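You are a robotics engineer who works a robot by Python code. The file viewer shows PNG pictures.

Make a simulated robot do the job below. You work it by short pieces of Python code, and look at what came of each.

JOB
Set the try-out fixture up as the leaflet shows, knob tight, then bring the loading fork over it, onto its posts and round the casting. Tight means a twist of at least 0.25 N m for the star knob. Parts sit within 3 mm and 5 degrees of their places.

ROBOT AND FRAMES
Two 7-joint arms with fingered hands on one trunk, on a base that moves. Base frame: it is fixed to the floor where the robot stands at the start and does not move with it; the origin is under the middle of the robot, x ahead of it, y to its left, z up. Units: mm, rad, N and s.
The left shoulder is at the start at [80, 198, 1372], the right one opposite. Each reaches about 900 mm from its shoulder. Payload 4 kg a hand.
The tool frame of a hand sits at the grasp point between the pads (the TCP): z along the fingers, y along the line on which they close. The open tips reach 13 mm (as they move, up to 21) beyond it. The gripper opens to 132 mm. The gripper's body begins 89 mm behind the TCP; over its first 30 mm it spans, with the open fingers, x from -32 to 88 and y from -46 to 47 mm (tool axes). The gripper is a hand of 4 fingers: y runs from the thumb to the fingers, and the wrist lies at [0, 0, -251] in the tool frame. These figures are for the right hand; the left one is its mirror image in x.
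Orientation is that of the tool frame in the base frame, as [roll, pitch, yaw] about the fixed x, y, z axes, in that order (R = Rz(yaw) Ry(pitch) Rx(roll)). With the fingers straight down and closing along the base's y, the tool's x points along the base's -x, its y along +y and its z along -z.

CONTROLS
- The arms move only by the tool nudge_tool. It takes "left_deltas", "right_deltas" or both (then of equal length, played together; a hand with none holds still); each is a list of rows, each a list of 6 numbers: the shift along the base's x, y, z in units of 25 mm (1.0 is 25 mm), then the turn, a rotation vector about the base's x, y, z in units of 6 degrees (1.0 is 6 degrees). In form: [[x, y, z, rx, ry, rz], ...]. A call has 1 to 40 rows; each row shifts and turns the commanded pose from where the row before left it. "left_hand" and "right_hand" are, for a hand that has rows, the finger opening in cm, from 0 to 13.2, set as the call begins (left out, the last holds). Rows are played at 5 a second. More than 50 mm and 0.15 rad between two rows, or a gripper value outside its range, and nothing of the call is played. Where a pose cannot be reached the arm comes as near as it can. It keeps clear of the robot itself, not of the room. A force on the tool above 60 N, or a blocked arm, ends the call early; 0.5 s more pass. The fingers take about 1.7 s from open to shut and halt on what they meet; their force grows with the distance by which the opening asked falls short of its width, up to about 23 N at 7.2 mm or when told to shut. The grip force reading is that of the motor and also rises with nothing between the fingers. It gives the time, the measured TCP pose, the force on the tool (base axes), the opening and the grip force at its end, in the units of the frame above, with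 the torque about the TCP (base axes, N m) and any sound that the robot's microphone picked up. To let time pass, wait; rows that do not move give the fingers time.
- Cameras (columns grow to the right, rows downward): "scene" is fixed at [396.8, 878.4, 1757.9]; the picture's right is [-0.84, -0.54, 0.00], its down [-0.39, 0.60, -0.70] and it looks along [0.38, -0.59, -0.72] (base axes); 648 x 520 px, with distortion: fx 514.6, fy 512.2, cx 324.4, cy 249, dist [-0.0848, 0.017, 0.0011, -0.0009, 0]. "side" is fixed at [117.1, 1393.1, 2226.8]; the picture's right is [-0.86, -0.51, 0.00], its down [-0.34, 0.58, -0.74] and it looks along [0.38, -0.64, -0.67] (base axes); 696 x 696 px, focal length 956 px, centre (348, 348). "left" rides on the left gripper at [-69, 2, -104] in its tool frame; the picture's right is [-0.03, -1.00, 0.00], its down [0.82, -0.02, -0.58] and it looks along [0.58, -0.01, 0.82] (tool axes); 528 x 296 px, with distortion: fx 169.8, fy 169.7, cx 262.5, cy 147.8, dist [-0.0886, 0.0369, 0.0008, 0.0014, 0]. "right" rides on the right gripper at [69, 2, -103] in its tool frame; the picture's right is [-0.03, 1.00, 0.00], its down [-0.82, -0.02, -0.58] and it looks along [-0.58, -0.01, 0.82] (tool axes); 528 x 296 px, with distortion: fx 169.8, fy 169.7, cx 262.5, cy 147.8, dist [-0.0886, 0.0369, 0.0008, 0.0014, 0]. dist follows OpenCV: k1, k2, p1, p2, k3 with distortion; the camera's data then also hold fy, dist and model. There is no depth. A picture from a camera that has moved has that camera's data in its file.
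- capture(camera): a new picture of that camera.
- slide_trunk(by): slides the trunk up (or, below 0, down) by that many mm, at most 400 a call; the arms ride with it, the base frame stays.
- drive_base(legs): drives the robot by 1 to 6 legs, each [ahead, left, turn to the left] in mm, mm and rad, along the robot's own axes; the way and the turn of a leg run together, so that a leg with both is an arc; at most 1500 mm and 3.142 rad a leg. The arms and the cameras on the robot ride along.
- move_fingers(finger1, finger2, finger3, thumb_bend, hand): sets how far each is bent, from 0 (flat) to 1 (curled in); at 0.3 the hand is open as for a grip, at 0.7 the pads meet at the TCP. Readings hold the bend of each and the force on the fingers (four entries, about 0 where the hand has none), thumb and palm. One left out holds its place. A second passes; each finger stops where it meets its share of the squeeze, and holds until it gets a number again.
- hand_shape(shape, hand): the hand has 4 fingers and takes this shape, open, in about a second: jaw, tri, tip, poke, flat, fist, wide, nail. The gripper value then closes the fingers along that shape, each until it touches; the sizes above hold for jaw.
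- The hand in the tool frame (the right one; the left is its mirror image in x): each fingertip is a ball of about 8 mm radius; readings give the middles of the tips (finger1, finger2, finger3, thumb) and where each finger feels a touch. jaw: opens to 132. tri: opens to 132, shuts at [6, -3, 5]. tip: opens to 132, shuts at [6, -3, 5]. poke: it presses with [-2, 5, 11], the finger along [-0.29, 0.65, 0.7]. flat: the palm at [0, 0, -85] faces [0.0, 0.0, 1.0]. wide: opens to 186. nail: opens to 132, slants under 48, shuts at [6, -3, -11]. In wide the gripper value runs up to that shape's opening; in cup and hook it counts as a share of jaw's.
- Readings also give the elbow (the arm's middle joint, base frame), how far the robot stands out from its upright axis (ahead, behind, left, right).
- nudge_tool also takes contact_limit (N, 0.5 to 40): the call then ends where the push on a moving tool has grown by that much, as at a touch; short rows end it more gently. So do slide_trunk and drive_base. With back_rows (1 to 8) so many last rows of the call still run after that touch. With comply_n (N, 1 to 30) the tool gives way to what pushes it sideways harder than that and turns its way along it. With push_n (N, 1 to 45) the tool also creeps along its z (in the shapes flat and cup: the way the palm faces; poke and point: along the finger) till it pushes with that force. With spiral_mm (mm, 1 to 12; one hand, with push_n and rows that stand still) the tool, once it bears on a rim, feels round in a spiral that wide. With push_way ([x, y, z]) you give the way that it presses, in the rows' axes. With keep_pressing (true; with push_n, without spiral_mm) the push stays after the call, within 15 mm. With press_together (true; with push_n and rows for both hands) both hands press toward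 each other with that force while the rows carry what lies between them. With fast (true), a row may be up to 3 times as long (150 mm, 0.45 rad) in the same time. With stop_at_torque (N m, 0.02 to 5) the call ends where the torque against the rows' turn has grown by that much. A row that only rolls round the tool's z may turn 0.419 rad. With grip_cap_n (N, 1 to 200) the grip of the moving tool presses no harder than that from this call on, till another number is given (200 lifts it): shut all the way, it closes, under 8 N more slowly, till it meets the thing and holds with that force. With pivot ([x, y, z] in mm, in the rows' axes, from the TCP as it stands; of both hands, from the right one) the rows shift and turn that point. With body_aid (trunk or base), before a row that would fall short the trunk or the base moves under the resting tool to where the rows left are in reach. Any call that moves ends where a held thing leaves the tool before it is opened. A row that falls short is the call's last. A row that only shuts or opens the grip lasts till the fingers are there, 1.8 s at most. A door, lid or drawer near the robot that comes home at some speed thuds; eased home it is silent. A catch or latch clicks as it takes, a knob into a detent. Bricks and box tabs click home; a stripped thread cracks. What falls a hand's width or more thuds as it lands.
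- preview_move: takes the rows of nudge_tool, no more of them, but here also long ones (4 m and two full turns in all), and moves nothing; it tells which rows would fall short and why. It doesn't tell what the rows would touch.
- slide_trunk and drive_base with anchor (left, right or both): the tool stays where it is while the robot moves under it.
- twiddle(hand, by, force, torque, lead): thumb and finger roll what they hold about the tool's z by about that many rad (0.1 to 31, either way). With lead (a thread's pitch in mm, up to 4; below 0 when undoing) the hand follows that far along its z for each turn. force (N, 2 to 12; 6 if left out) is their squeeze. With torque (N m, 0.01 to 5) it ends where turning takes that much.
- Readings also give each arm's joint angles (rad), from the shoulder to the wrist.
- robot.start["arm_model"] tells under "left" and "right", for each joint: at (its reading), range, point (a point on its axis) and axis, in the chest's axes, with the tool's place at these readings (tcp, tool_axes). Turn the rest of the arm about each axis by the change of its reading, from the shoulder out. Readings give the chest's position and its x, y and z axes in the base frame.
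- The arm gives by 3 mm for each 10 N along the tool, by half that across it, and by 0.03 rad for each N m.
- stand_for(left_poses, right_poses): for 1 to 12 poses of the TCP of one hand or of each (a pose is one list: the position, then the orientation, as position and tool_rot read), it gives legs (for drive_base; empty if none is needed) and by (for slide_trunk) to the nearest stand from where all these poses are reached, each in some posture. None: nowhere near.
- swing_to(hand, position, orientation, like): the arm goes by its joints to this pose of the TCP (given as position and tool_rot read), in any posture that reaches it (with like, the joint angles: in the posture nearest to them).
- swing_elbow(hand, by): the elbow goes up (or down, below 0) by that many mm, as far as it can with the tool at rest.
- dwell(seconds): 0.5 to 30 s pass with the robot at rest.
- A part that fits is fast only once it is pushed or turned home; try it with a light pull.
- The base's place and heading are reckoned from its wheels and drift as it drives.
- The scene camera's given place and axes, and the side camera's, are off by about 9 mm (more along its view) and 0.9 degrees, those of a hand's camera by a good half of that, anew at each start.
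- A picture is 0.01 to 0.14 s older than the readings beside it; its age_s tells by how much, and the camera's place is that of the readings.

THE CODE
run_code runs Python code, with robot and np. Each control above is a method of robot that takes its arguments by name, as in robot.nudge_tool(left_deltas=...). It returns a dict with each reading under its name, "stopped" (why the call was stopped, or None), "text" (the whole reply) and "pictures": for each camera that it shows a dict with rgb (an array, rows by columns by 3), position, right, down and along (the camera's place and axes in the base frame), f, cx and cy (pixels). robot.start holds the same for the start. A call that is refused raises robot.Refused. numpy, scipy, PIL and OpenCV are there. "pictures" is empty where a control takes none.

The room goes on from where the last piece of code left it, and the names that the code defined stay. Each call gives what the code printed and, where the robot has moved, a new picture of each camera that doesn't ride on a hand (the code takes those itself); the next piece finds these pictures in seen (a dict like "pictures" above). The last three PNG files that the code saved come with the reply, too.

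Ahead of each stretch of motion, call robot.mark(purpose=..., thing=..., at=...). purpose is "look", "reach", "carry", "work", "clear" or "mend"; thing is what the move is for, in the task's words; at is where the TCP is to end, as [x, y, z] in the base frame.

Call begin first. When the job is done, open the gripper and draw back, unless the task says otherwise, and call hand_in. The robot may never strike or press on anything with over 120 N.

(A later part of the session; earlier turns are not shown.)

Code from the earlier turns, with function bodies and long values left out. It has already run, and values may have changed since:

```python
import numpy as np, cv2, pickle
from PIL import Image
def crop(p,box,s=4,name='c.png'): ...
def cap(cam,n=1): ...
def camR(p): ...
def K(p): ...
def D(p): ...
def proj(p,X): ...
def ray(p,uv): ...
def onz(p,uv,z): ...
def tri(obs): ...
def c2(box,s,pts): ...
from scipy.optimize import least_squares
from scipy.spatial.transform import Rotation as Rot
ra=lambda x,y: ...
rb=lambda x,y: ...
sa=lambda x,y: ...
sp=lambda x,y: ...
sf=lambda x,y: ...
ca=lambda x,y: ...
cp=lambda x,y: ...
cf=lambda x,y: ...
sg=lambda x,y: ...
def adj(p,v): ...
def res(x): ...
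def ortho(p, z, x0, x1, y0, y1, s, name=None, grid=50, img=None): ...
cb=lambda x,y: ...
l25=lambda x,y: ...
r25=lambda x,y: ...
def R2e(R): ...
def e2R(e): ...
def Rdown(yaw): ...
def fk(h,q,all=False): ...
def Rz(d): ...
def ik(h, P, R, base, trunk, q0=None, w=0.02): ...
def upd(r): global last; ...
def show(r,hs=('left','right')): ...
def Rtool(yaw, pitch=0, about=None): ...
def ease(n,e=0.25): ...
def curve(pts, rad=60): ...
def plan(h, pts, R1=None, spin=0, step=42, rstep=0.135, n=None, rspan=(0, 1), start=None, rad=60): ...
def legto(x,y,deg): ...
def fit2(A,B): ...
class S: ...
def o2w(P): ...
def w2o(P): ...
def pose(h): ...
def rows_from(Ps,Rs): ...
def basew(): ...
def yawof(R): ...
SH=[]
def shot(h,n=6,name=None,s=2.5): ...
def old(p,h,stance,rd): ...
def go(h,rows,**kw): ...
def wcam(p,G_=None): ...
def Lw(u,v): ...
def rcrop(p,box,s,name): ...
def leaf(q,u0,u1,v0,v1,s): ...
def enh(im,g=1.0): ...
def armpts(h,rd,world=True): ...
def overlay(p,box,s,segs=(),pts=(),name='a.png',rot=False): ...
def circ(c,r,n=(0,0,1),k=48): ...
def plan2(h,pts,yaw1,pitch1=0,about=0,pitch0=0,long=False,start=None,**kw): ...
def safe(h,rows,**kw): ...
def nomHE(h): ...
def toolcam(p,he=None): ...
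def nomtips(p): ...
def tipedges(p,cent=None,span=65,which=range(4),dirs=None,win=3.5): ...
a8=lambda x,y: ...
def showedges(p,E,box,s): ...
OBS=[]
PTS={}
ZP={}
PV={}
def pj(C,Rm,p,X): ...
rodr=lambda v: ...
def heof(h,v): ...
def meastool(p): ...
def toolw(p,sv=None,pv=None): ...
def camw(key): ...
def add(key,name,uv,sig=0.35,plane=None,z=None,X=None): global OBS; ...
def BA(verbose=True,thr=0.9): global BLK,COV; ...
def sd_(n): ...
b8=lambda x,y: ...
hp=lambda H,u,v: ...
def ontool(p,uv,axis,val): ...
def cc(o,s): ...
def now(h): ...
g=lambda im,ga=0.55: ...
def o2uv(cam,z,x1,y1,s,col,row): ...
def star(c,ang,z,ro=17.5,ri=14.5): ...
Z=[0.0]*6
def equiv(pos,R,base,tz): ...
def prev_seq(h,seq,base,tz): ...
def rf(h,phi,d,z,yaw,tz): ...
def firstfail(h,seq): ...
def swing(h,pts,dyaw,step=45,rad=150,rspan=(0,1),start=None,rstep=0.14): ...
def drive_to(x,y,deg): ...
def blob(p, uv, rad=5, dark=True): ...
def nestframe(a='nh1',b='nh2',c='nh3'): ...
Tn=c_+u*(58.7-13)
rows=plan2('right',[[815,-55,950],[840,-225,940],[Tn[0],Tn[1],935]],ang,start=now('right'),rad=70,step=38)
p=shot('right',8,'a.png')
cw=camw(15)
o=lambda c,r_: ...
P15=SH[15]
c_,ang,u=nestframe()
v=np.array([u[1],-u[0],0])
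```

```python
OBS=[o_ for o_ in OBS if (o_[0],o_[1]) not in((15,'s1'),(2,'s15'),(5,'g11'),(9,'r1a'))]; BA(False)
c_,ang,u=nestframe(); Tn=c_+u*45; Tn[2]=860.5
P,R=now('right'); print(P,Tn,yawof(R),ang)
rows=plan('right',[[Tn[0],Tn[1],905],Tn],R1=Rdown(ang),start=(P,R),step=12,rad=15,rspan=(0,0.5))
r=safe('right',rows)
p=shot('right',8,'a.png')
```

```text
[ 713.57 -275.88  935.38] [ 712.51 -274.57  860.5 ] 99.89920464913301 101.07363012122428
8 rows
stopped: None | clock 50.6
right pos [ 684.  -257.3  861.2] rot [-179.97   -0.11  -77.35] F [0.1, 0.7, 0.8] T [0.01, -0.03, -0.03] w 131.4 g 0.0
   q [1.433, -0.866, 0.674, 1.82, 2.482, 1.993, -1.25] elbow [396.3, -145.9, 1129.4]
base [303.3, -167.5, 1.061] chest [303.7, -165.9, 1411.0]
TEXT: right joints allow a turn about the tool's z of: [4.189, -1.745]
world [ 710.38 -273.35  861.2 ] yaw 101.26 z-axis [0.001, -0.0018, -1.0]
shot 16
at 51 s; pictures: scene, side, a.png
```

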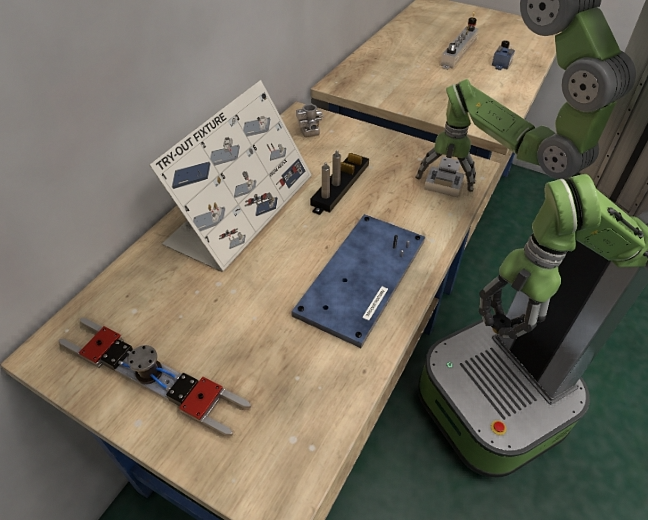

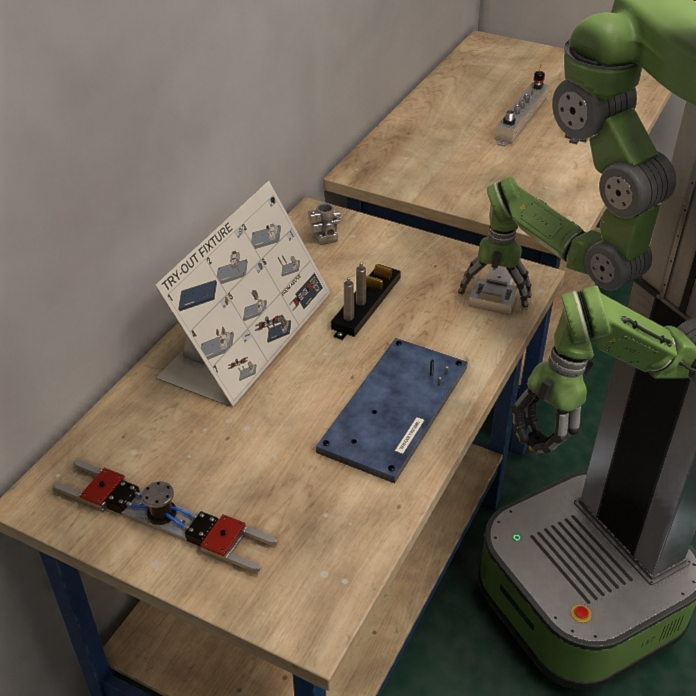

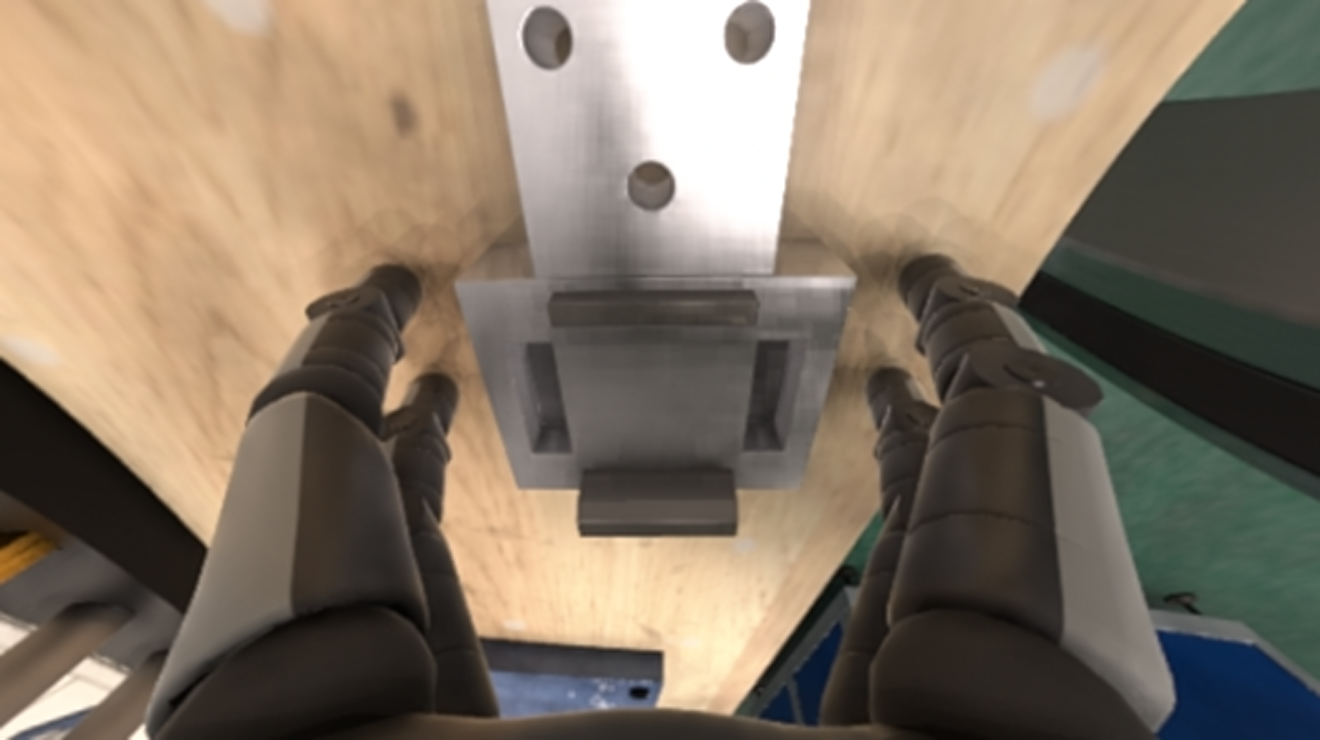

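```python
r=go('right',[Z]*3,right_hand=0); print(r['right_fingertips'],r['right_finger forces'],r.get('right_touch'))
p=shot('right',12); crop(p,(170,0,360,100),7,'a.png'); crop(p,(170,100,360,230),7,'b.png'); crop(SH[16],(170,0,360,220),5,'c.png')
```

```text
stopped: None | clock 53.7
right pos [ 684.1 -257.4  861. ] rot [-179.91   -0.17  -77.29] F [-0.1, 0.0, 0.0] T [0.02, -0.06, -0.02] w 88.3 g 23.4
   q [1.433, -0.866, 0.672, 1.822, 2.485, 1.99, -1.248] elbow [395.0, -145.8, 1129.9]
base [303.3, -167.5, 1.061] chest [303.7, -165.9, 1411.0]
TEXT: right joints allow a turn about the tool's z of: [4.189, -1.745]
world [ 710.47 -273.45  861.  ] yaw 101.31 z-axis [0.0022, -0.0026, -1.0]
[[18.6, 52.3, 5.1], [-17.9, 52.5, 4.7], [-17.6, -52.8, 6.6], [18.7, -52.6, 4.5]] [20.8, 20.5, 19.7, 0.0, 21.1, 0.0] [[18.4, 48.3, 5.1], [-18.5, 47.1, 5.5], [-17.7, -47.9, 6.1], [18.1, -47.7, 4.6]]
shot 17
at 54 s; pictures: scene, side, a.png, b.png, c.png
```

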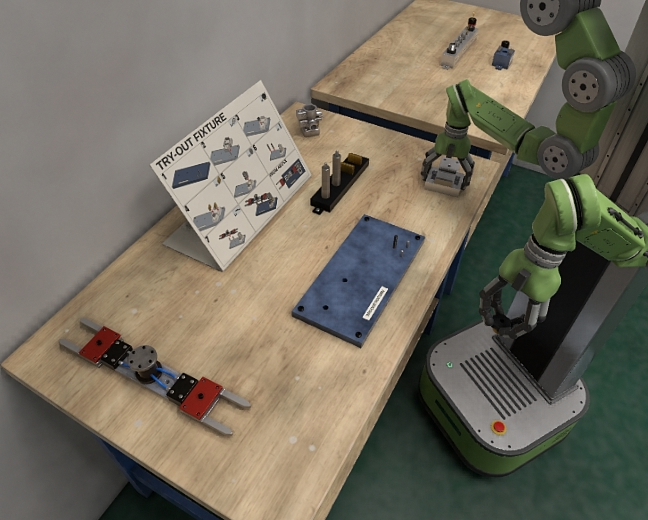

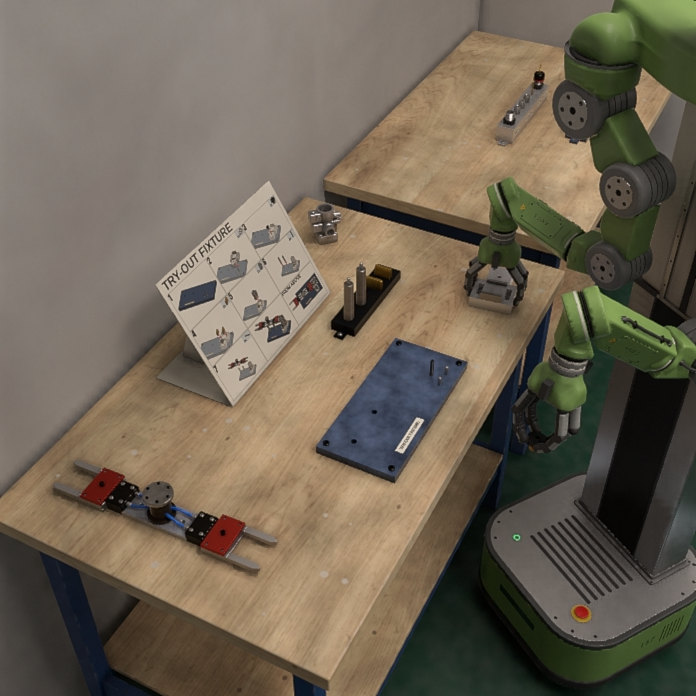

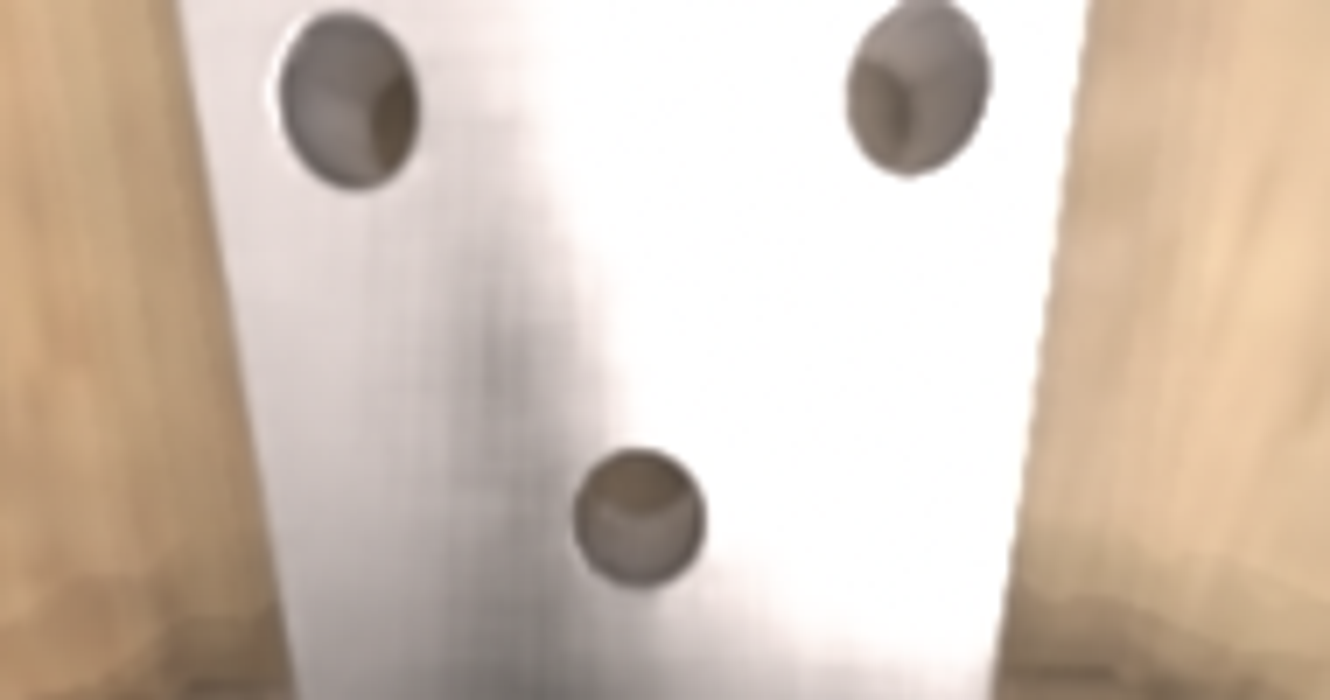

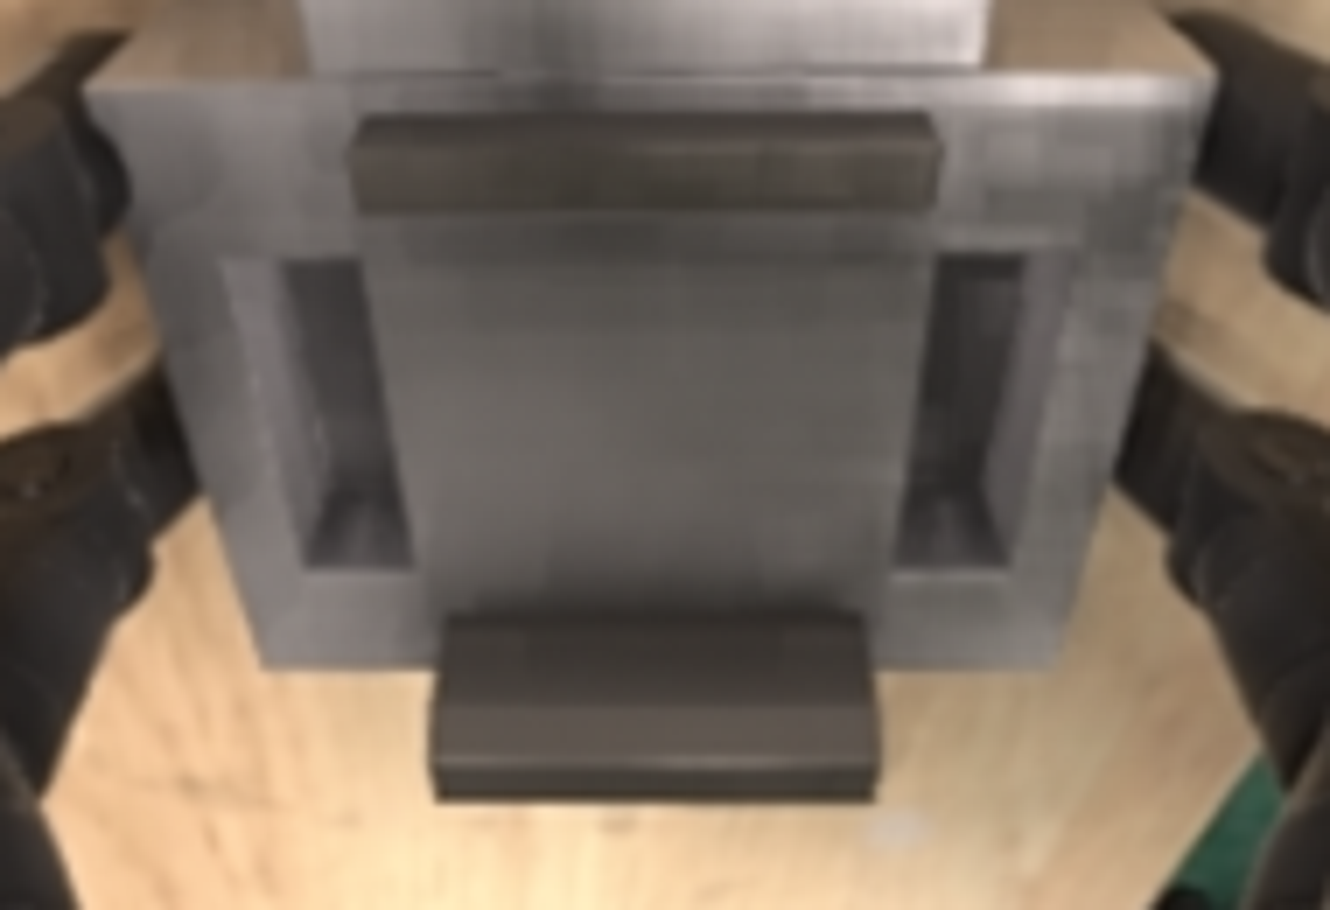

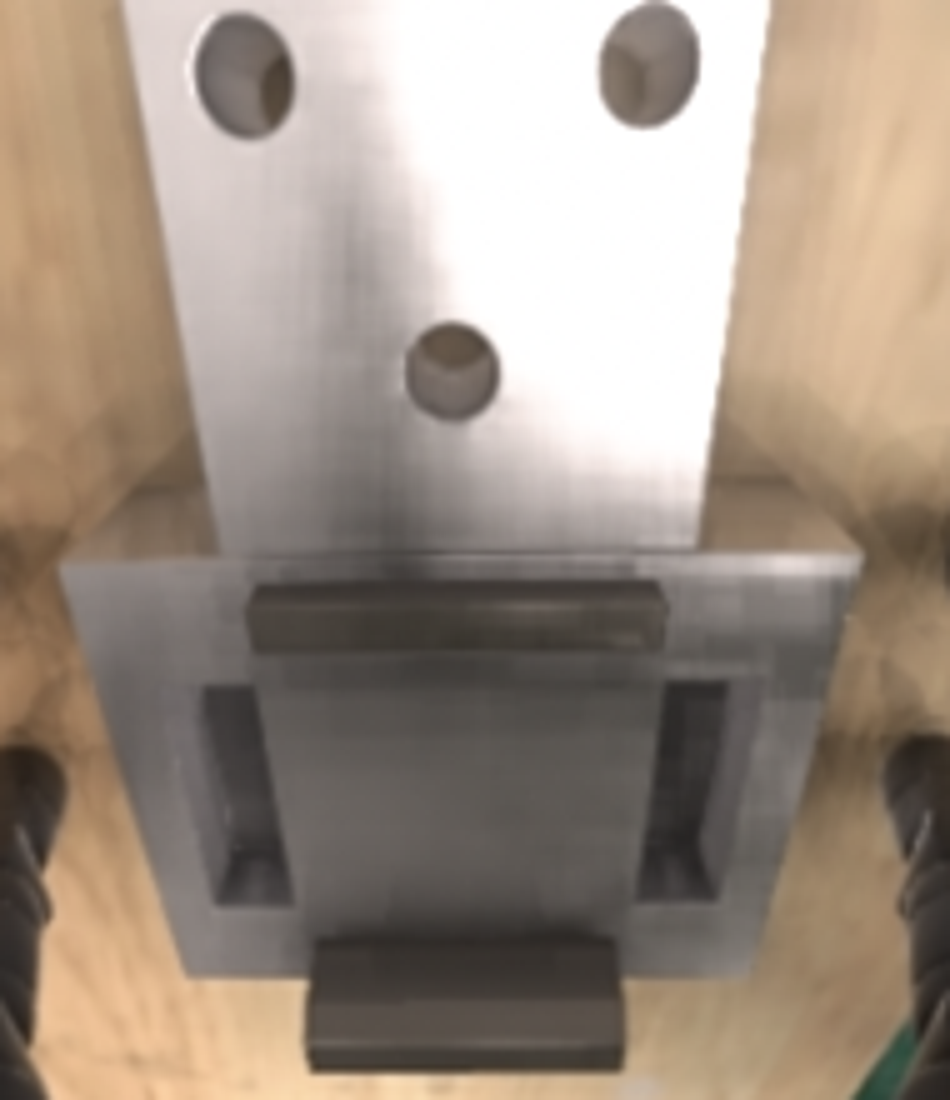

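```python
a=cc((170,0),7); b=cc((170,100),7); c=cc((170,0),5)
N17={'nh2':a(349,100),'nh1':a(919,87),'nh3':a(640,519),'nw1':b(84,92),'nw2':b(1218,72),'nw4':b(262,670),'nw3':b(1055,668),'nsA1':b(304,569),'nsA4':b(415,569),'nsB1':b(893,570),'nsB4':b(1009,568),'nsA3':b(359,259),'nsB2':b(936,253)}
N16={'nh2':c(245,76),'nh1':c(649,65),'nh3':c(453,371),'nw1':c(59,568),'nw2':c(864,553),'nw4':c(187,979),'nw3':c(751,977),'nsA1':c(215,906),'nsA4':c(296,906),'nsB1':c(637,903),'nsB4':c(719,901)}
for n,uv in N16.items(): add(16,n,uv,0.25 if n[1]=='h' else 0.45)
add(16,'k4',blob(SH[16],l25(402,113),10),0.6); add(16,'s17',l25(1067,82),0.9); add(16,'b4',blob(SH[16],l25(640,692),4),0.4)
BA()
c_,ang,u=nestframe(); v=np.array([u[1],-u[0],0]); print(c_,ang)
NM={n:np.array([(PTS[n]-c_)@u,-(PTS[n]-c_)@v,0]) for n in PTS if n[:2] in('nh','ns','nt','nw')}  # nest frame: x toward the pocket, z up, origin on top at the stud hole
print({k:v_[:2].round(1).tolist() for k,v_ in NM.items()})
def fitbody(cam,model,obs,P0_,R0,rotsig=0.05):
    ns=list(obs); X=np.array([model[n] for n in ns]); uv=np.array([obs[n] for n in ns])
    f=lambda x:np.r_[(proj(cam,X@(rodr(x[3:])@R0).T+x[:3])-uv).ravel()/0.3,x[3:]/rotsig]
    s=least_squares(f,np.r_[P0_,0,0,0]); print('fit rms px',round(np.sqrt(np.mean((s.fun[:-3]*0.3)**2)),2)); return s.x[:3],rodr(s.x[3:])@R0
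P,R=toolw(SH[16]); nP,nR=fitbody(toolcam(SH[17]),NM,N17,R.T@(c_-P),R.T@Rz(ang),0.01)
print('nest in tool',nP,np.degrees(Rot.from_matrix(nR@Rdown(0).T).as_rotvec()))
```

```text
it 5 cost 202.6 nobs 247 tip r,dz [ 8.3  -0.11]
left [ 6.01 -2.17  5.53] [-0.68 -0.29  0.17] sd [0.33 0.24 0.5 ] [0.08 0.1  0.07]
right [-4.64 -0.15  2.99] [ 0.52  0.15 -0.26] sd [0.43 0.33 0.54] [0.08 0.09 0.1 ]
stance [33.22 -0.13 -1.36] planes {'t': 840.0, 'n': 867.6, 'p': 860.1, 'b': 861.5, 'L': 1104.5, 'f': 912.3, 'r': 868.9, 'o': 972.4, 'red': 863.5, 'knz': 865.7}
outliers [(2, 'pc4', [-0.8, 0.5]), (2, 'studtop', [0.7, -0.8]), (7, 'r1d', [-1.1, -0.5]), (8, 'kn2', [1.0, -1.3]), (14, 'L3', [-1.1, -1.5]), (15, 's17', [1.0, -0.3]), (16, 's17', [-1.7, 0.2])]
[ 721.17 -318.93  867.62] 101.07720400548928
{'nh1': [-25.9, 18.0], 'nh2': [-25.9, -17.9], 'nh3': [0.0, 0.0], 'nsA1': [78.2, -39.4], 'nsA2': [37.5, -39.0], 'nsA3': [37.7, -26.7], 'nsA4': [78.2, -26.7], 'nsB1': [78.1, 26.7], 'nsB2': [37.2, 27.1], 'nsB3': [37.4, 39.4], 'nsB4': [78.2, 39.3], 'nt1': [-37.5, -27.7], 'nt2': [-37.9, 27.9], 'nw1': [20.6, -47.7], 'nw2': [20.4, 47.9], 'nw3': [95.8, 47.6], 'nw4': [95.6, -47.9]}
fit rms px 0.36
nest in tool [46.3   0.   -7.21] [-0.05 -0.11  0.3 ]
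at 54 s; pictures: none, as the robot has not moved
```

```python
def plateyaw():
    a=PTS['hB']-(PTS['b3']+0); v1=PTS['b1']-PTS['b3']; v2=PTS['b2']-PTS['b4']; v3=PTS['hB']-PTS['hA']; v4=PTS['pinBtop']-PTS['pinAtop']
    return [np.degrees(np.arctan2(q[1],q[0]))-90 for q in (v1,v2,v3,v4)]
print(plateyaw()); py=np.mean(plateyaw()[:2])
Rt=Rz(py)@nR.T; stud=PTS['studtop'].copy(); Tt=np.r_[stud[:2],ZP['p']+27.7]-Rt@nP; print(Tt,yawof(Rt))
robot.mark(purpose='carry',thing='nest',at=list(map(float,w2o(Tt))))
P,R=toolw(SH[16])
rows=plan('right',[[P[0]+3,P[1],945],[838,-225,948],[818,-55,952],[Tt[0],Tt[1],942]],R1=Rt,start=(P,R),rad=55,step=30,rspan=(0.17,0.92))
r=safe('right',rows); print(r['right_finger forces'])
p=shot('right',12,'a.png')
```

```text
[np.float64(2.9885681766917145), np.float64(3.0113643311929508), np.float64(3.0775305366370276), np.float64(3.032666283742671)]
[757.51  54.96 880.48] 3.30163401047079
21 rows
stopped: None | clock 59.1
right pos [722.7  71.1 940.9] rot [-179.62    0.06 -175.33] F [0.7, 0.5, -8.9] T [-0.01, -0.04, 0.03] w 87.8 g 23.4
   q [0.154, -0.173, 0.398, 1.792, 1.962, 2.728, 1.222] elbow [544.7, -157.9, 1095.8]
base [303.3, -167.5, 1.061] chest [305.6, -163.4, 1415.5]
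TEXT: right joints allow a turn about the tool's z of: [1.92, -4.538]
world [757.41  53.77 940.9 ] yaw 3.31 z-axis [0.0014, -0.0065, -1.0]
[20.7, 20.4, 20.1, 0.0, 20.9, 0.1]
shot 18
at 59 s; pictures: scene, side, a.png
```

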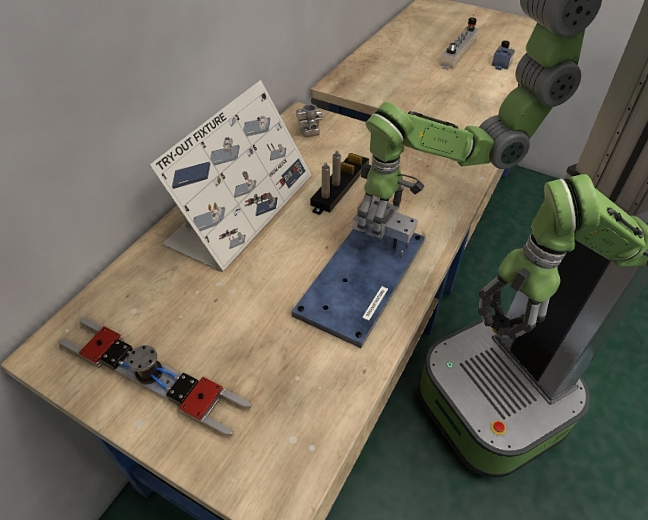

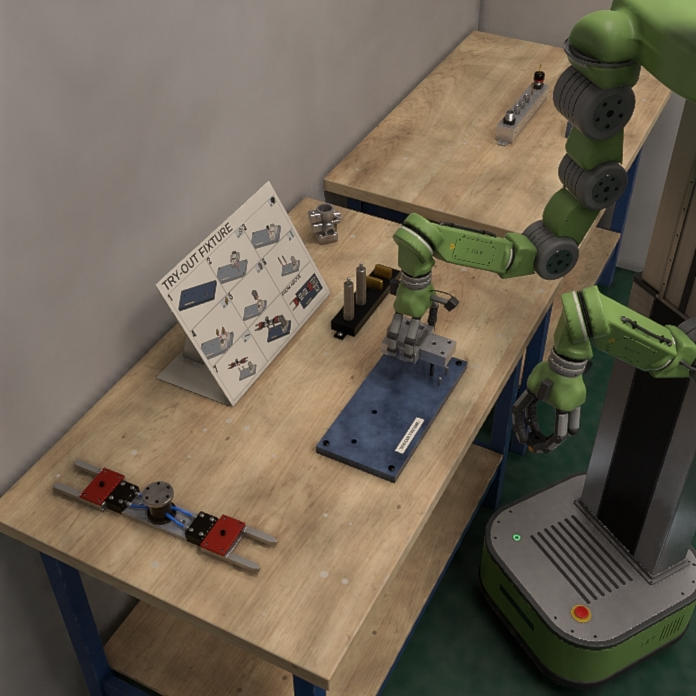

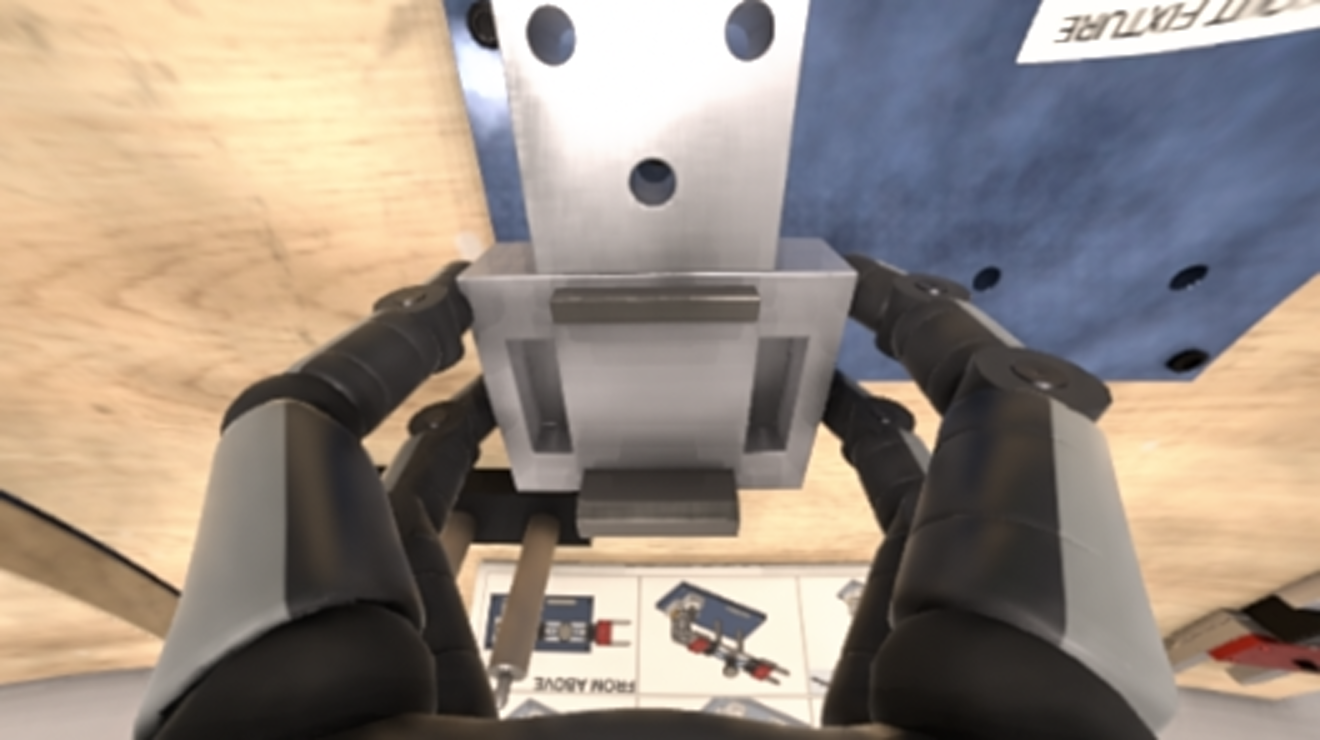

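```python
p=SH[18]; crop(p,(170,0,360,100),7,'a.png'); crop(p,(170,100,360,230),7,'b.png'); crop(p,(370,0,528,165),7,'c.png')
```

```text
at 59 s; pictures: a.png, b.png, c.png
```

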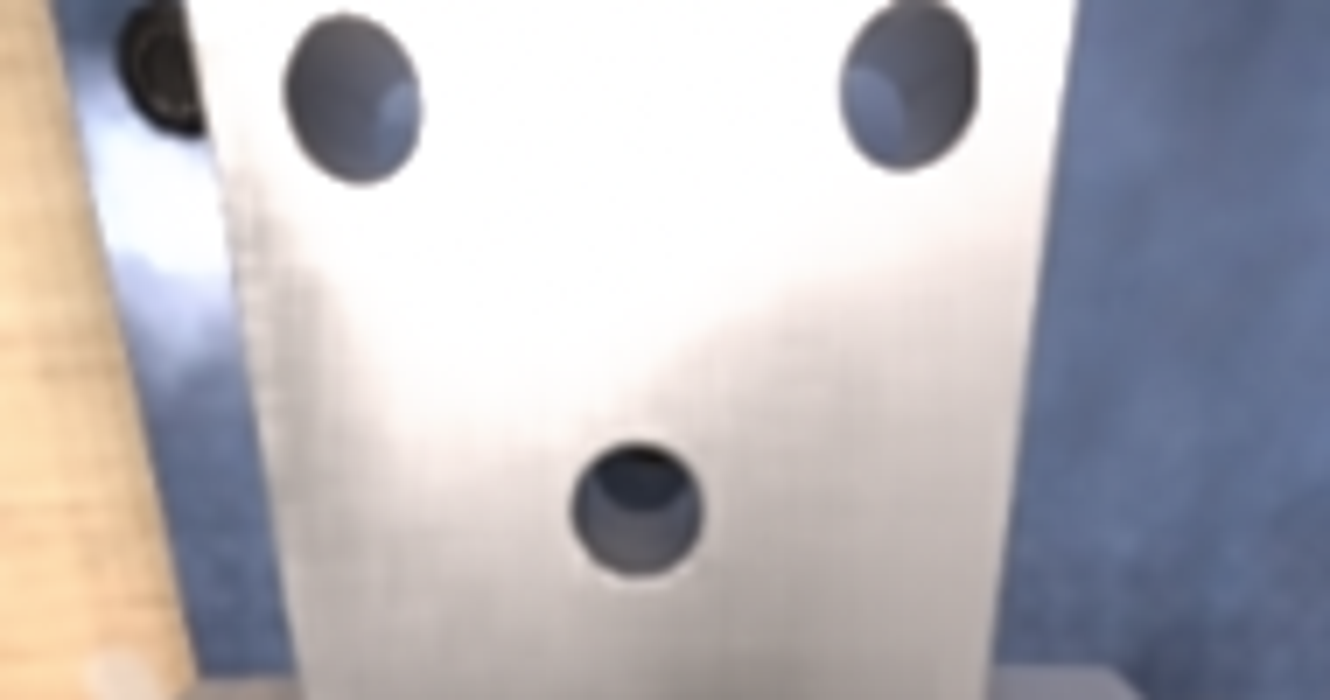

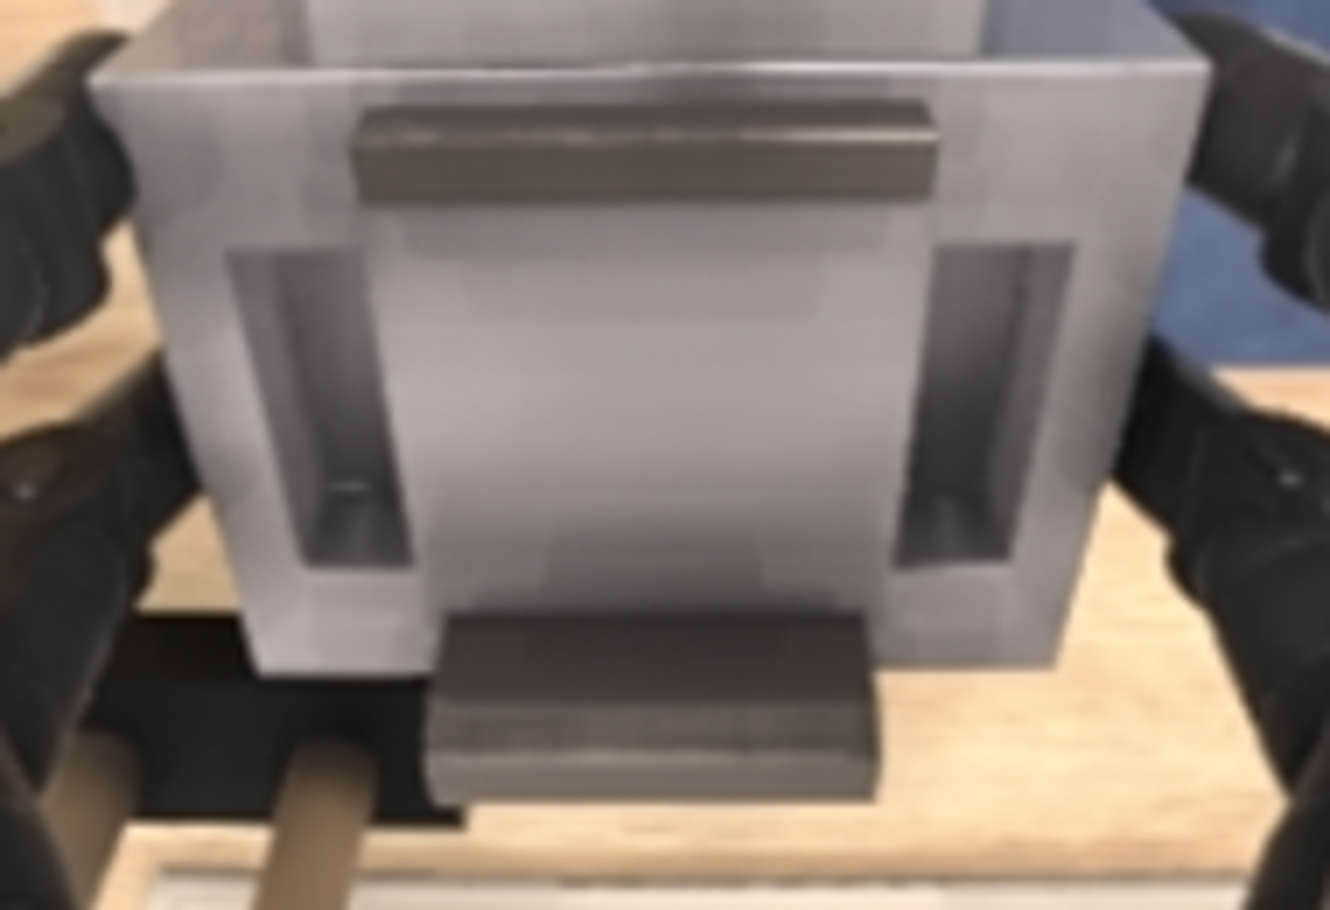

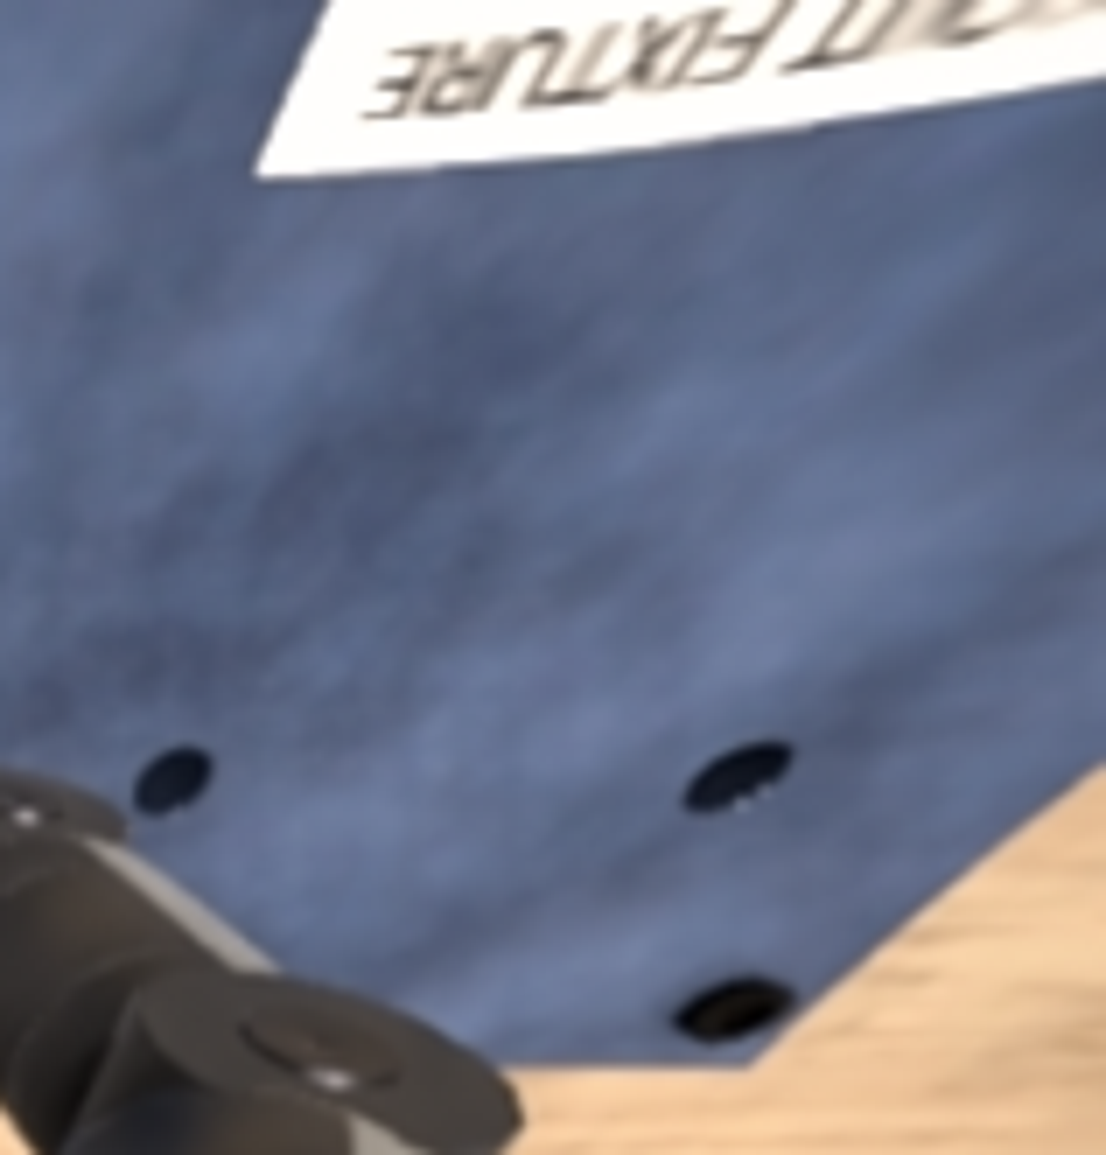

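```python
a=cc((170,0),7); b=cc((170,100),7); c=cc((370,0),7)
add(18,'hA',c(174,780),0.25); add(18,'hB',c(738,776),0.3); add(18,'b1',c(735,1009),0.35); add(18,'pc1',c(751,1067),0.5); add(18,'lab3',c(255,178),0.4); add(18,'b4',a(172,66),0.6)
add(18,'s16',blob(SH[18],l25(468,243),6,False),0.9)
BA()
N18={'nh2':a(353,98),'nh1':a(910,85),'nh3':a(638,510),'nw1':b(90,80),'nw2':b(1213,63),'nw4':b(256,674),'nw3':b(1055,666),'nsA1':b(304,568),'nsA4':b(415,568),'nsB1':b(893,569),'nsB4':b(1012,564),'nsA3':b(362,250),'nsB2':b(936,246),'nsA2':b(226,251),'nsB3':b(1076,243)}
nP2,nR2=fitbody(toolcam(SH[18]),NM,N18,nP,nR); print('nest in tool',nP2,np.degrees(Rot.from_matrix(nR2@Rdown(0).T).as_rotvec()))
P,R=toolw(SH[18]); print(P,PV[18]); Wp=P+R@nP2; WR=R@nR2; print('nest world',Wp,np.degrees(Rot.from_matrix(WR).as_rotvec()))
stud=PTS['studtop'].copy(); py=np.mean(plateyaw()[:2])
print('stud',stud,'hole bottom',Wp+WR@[0,0,-27.7],'pins',PTS['pinAtop'],PTS['pinBtop'],Wp+WR@[-25.9,-18,-27.7],Wp+WR@[-25.9,18,-27.7])
overlay(camw(18),(190,0,330,90),9,[circ(stud-[0,0,1],4),circ(Wp+WR@[0,0,-27.7],4.7),circ(Wp,4.7),circ(PTS['pinAtop']-[0,0,2],4),circ(PTS['pinBtop']-[0,0,2],4)],[],'a.png');
```

```text
it 4 cost 211.9 nobs 254 tip r,dz [ 8.3  -0.11]
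left [ 6.01 -2.12  5.5 ] [-0.66 -0.3   0.15] sd [0.33 0.24 0.49] [0.08 0.1  0.07]
right [-4.61 -0.15  3.05] [ 0.51  0.13 -0.27] sd [0.4  0.31 0.53] [0.07 0.08 0.09]
stance [33.24  0.17 -1.37] planes {'t': 840.1, 'n': 867.7, 'p': 860.1, 'b': 861.7, 'L': 1104.6, 'f': 912.3, 'r': 869.1, 'o': 972.4, 'red': 863.6, 'knz': 865.8}
outliers [(2, 'pc4', [-0.8, 0.5]), (2, 'studtop', [0.7, -0.8]), (7, 'r1d', [-1.1, -0.5]), (8, 'kn2', [1.0, -1.3]), (14, 'L3', [-1.3, -1.6]), (15, 's17', [1.0, -0.3]), (16, 's17', [-1.7, 0.2])]
fit rms px 0.38
nest in tool [46.61 -0.08 -5.39] [ 0.   -1.48  0.24]
[757.24  54.59 941.61] [ 0.28  0.27 -0.4   0.   -0.   -0.  ]
nest world [710.71  51.85 947.  ] [-0.37 -1.5   3.07]
stud [711.17  52.34 900.7 ] hole bottom [711.44  51.7  919.31] pins [685.62  32.94 878.75] [683.72  68.78 878.87] [686.55  32.33 918.76] [684.62  68.28 918.5 ]
at 59 s; pictures: a.png
```

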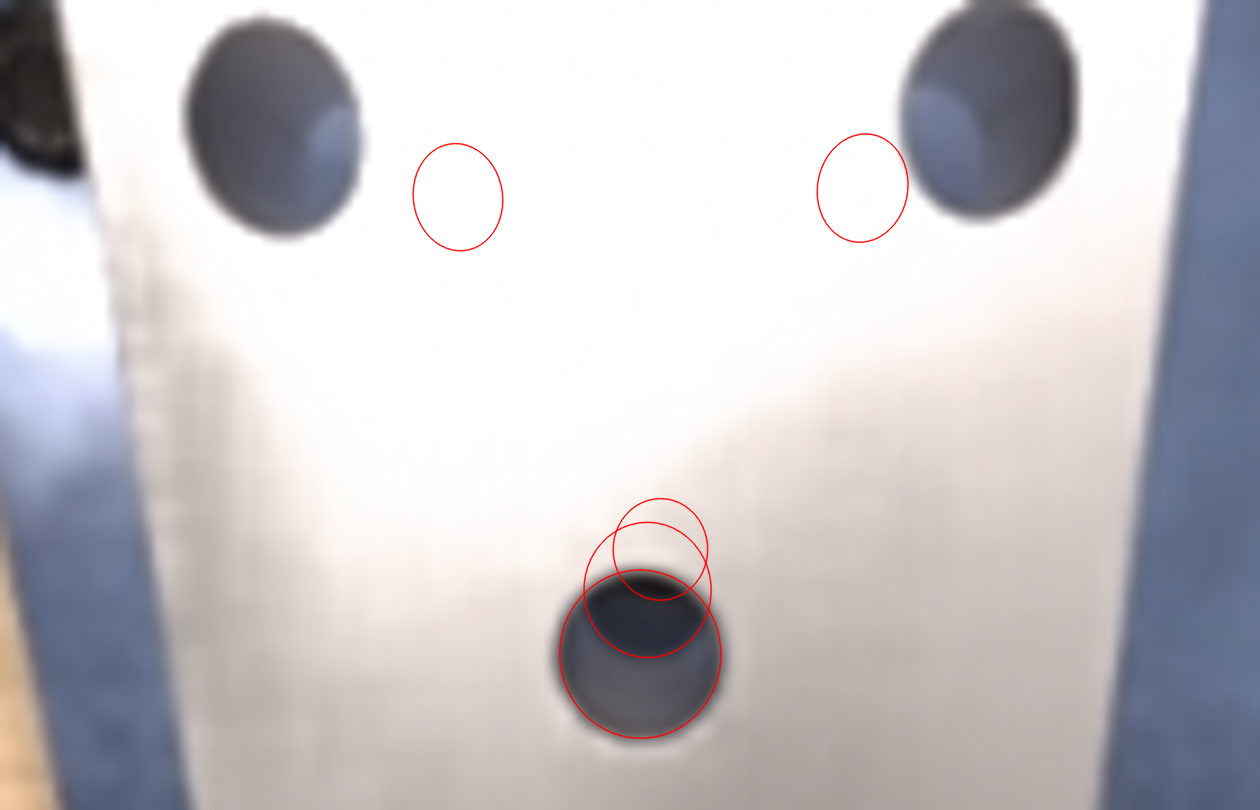

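```python
Rt=Rz(py)@nR2.T
def nest_tcp(zb): return np.r_[stud[:2],zb+27.7]-Rt@nP2
rows=plan('right',[nest_tcp(903)],R1=Rt,start=(P,R),step=6,rspan=(0,0.7))
r=safe('right',rows,contact_limit=5)
p=shot('right',12); crop(p,(170,0,360,100),7,'a.png'); crop(p,(370,0,528,185),6,'c.png')
```

```text
4 rows
stopped: None | clock 60.4
right pos [721.5  71.6 924.6] rot [-179.91   -1.43 -175.27] F [0.6, 0.1, -9.7] T [-0.01, -0.05, -0.02] w 87.8 g 23.0
   q [0.175, -0.14, 0.318, 1.798, 2.061, 2.644, 1.285] elbow [540.3, -158.0, 1090.9]
base [303.3, -167.5, 1.061] chest [305.6, -163.5, 1415.5]
TEXT: right joints allow a turn about the tool's z of: [1.745, -4.538]
world [756.25  54.46 924.6 ] yaw 3.36 z-axis [-0.0249, -0.0031, -0.9997]
shot 19
at 60 s; pictures: scene, side, a.png, c.png
```

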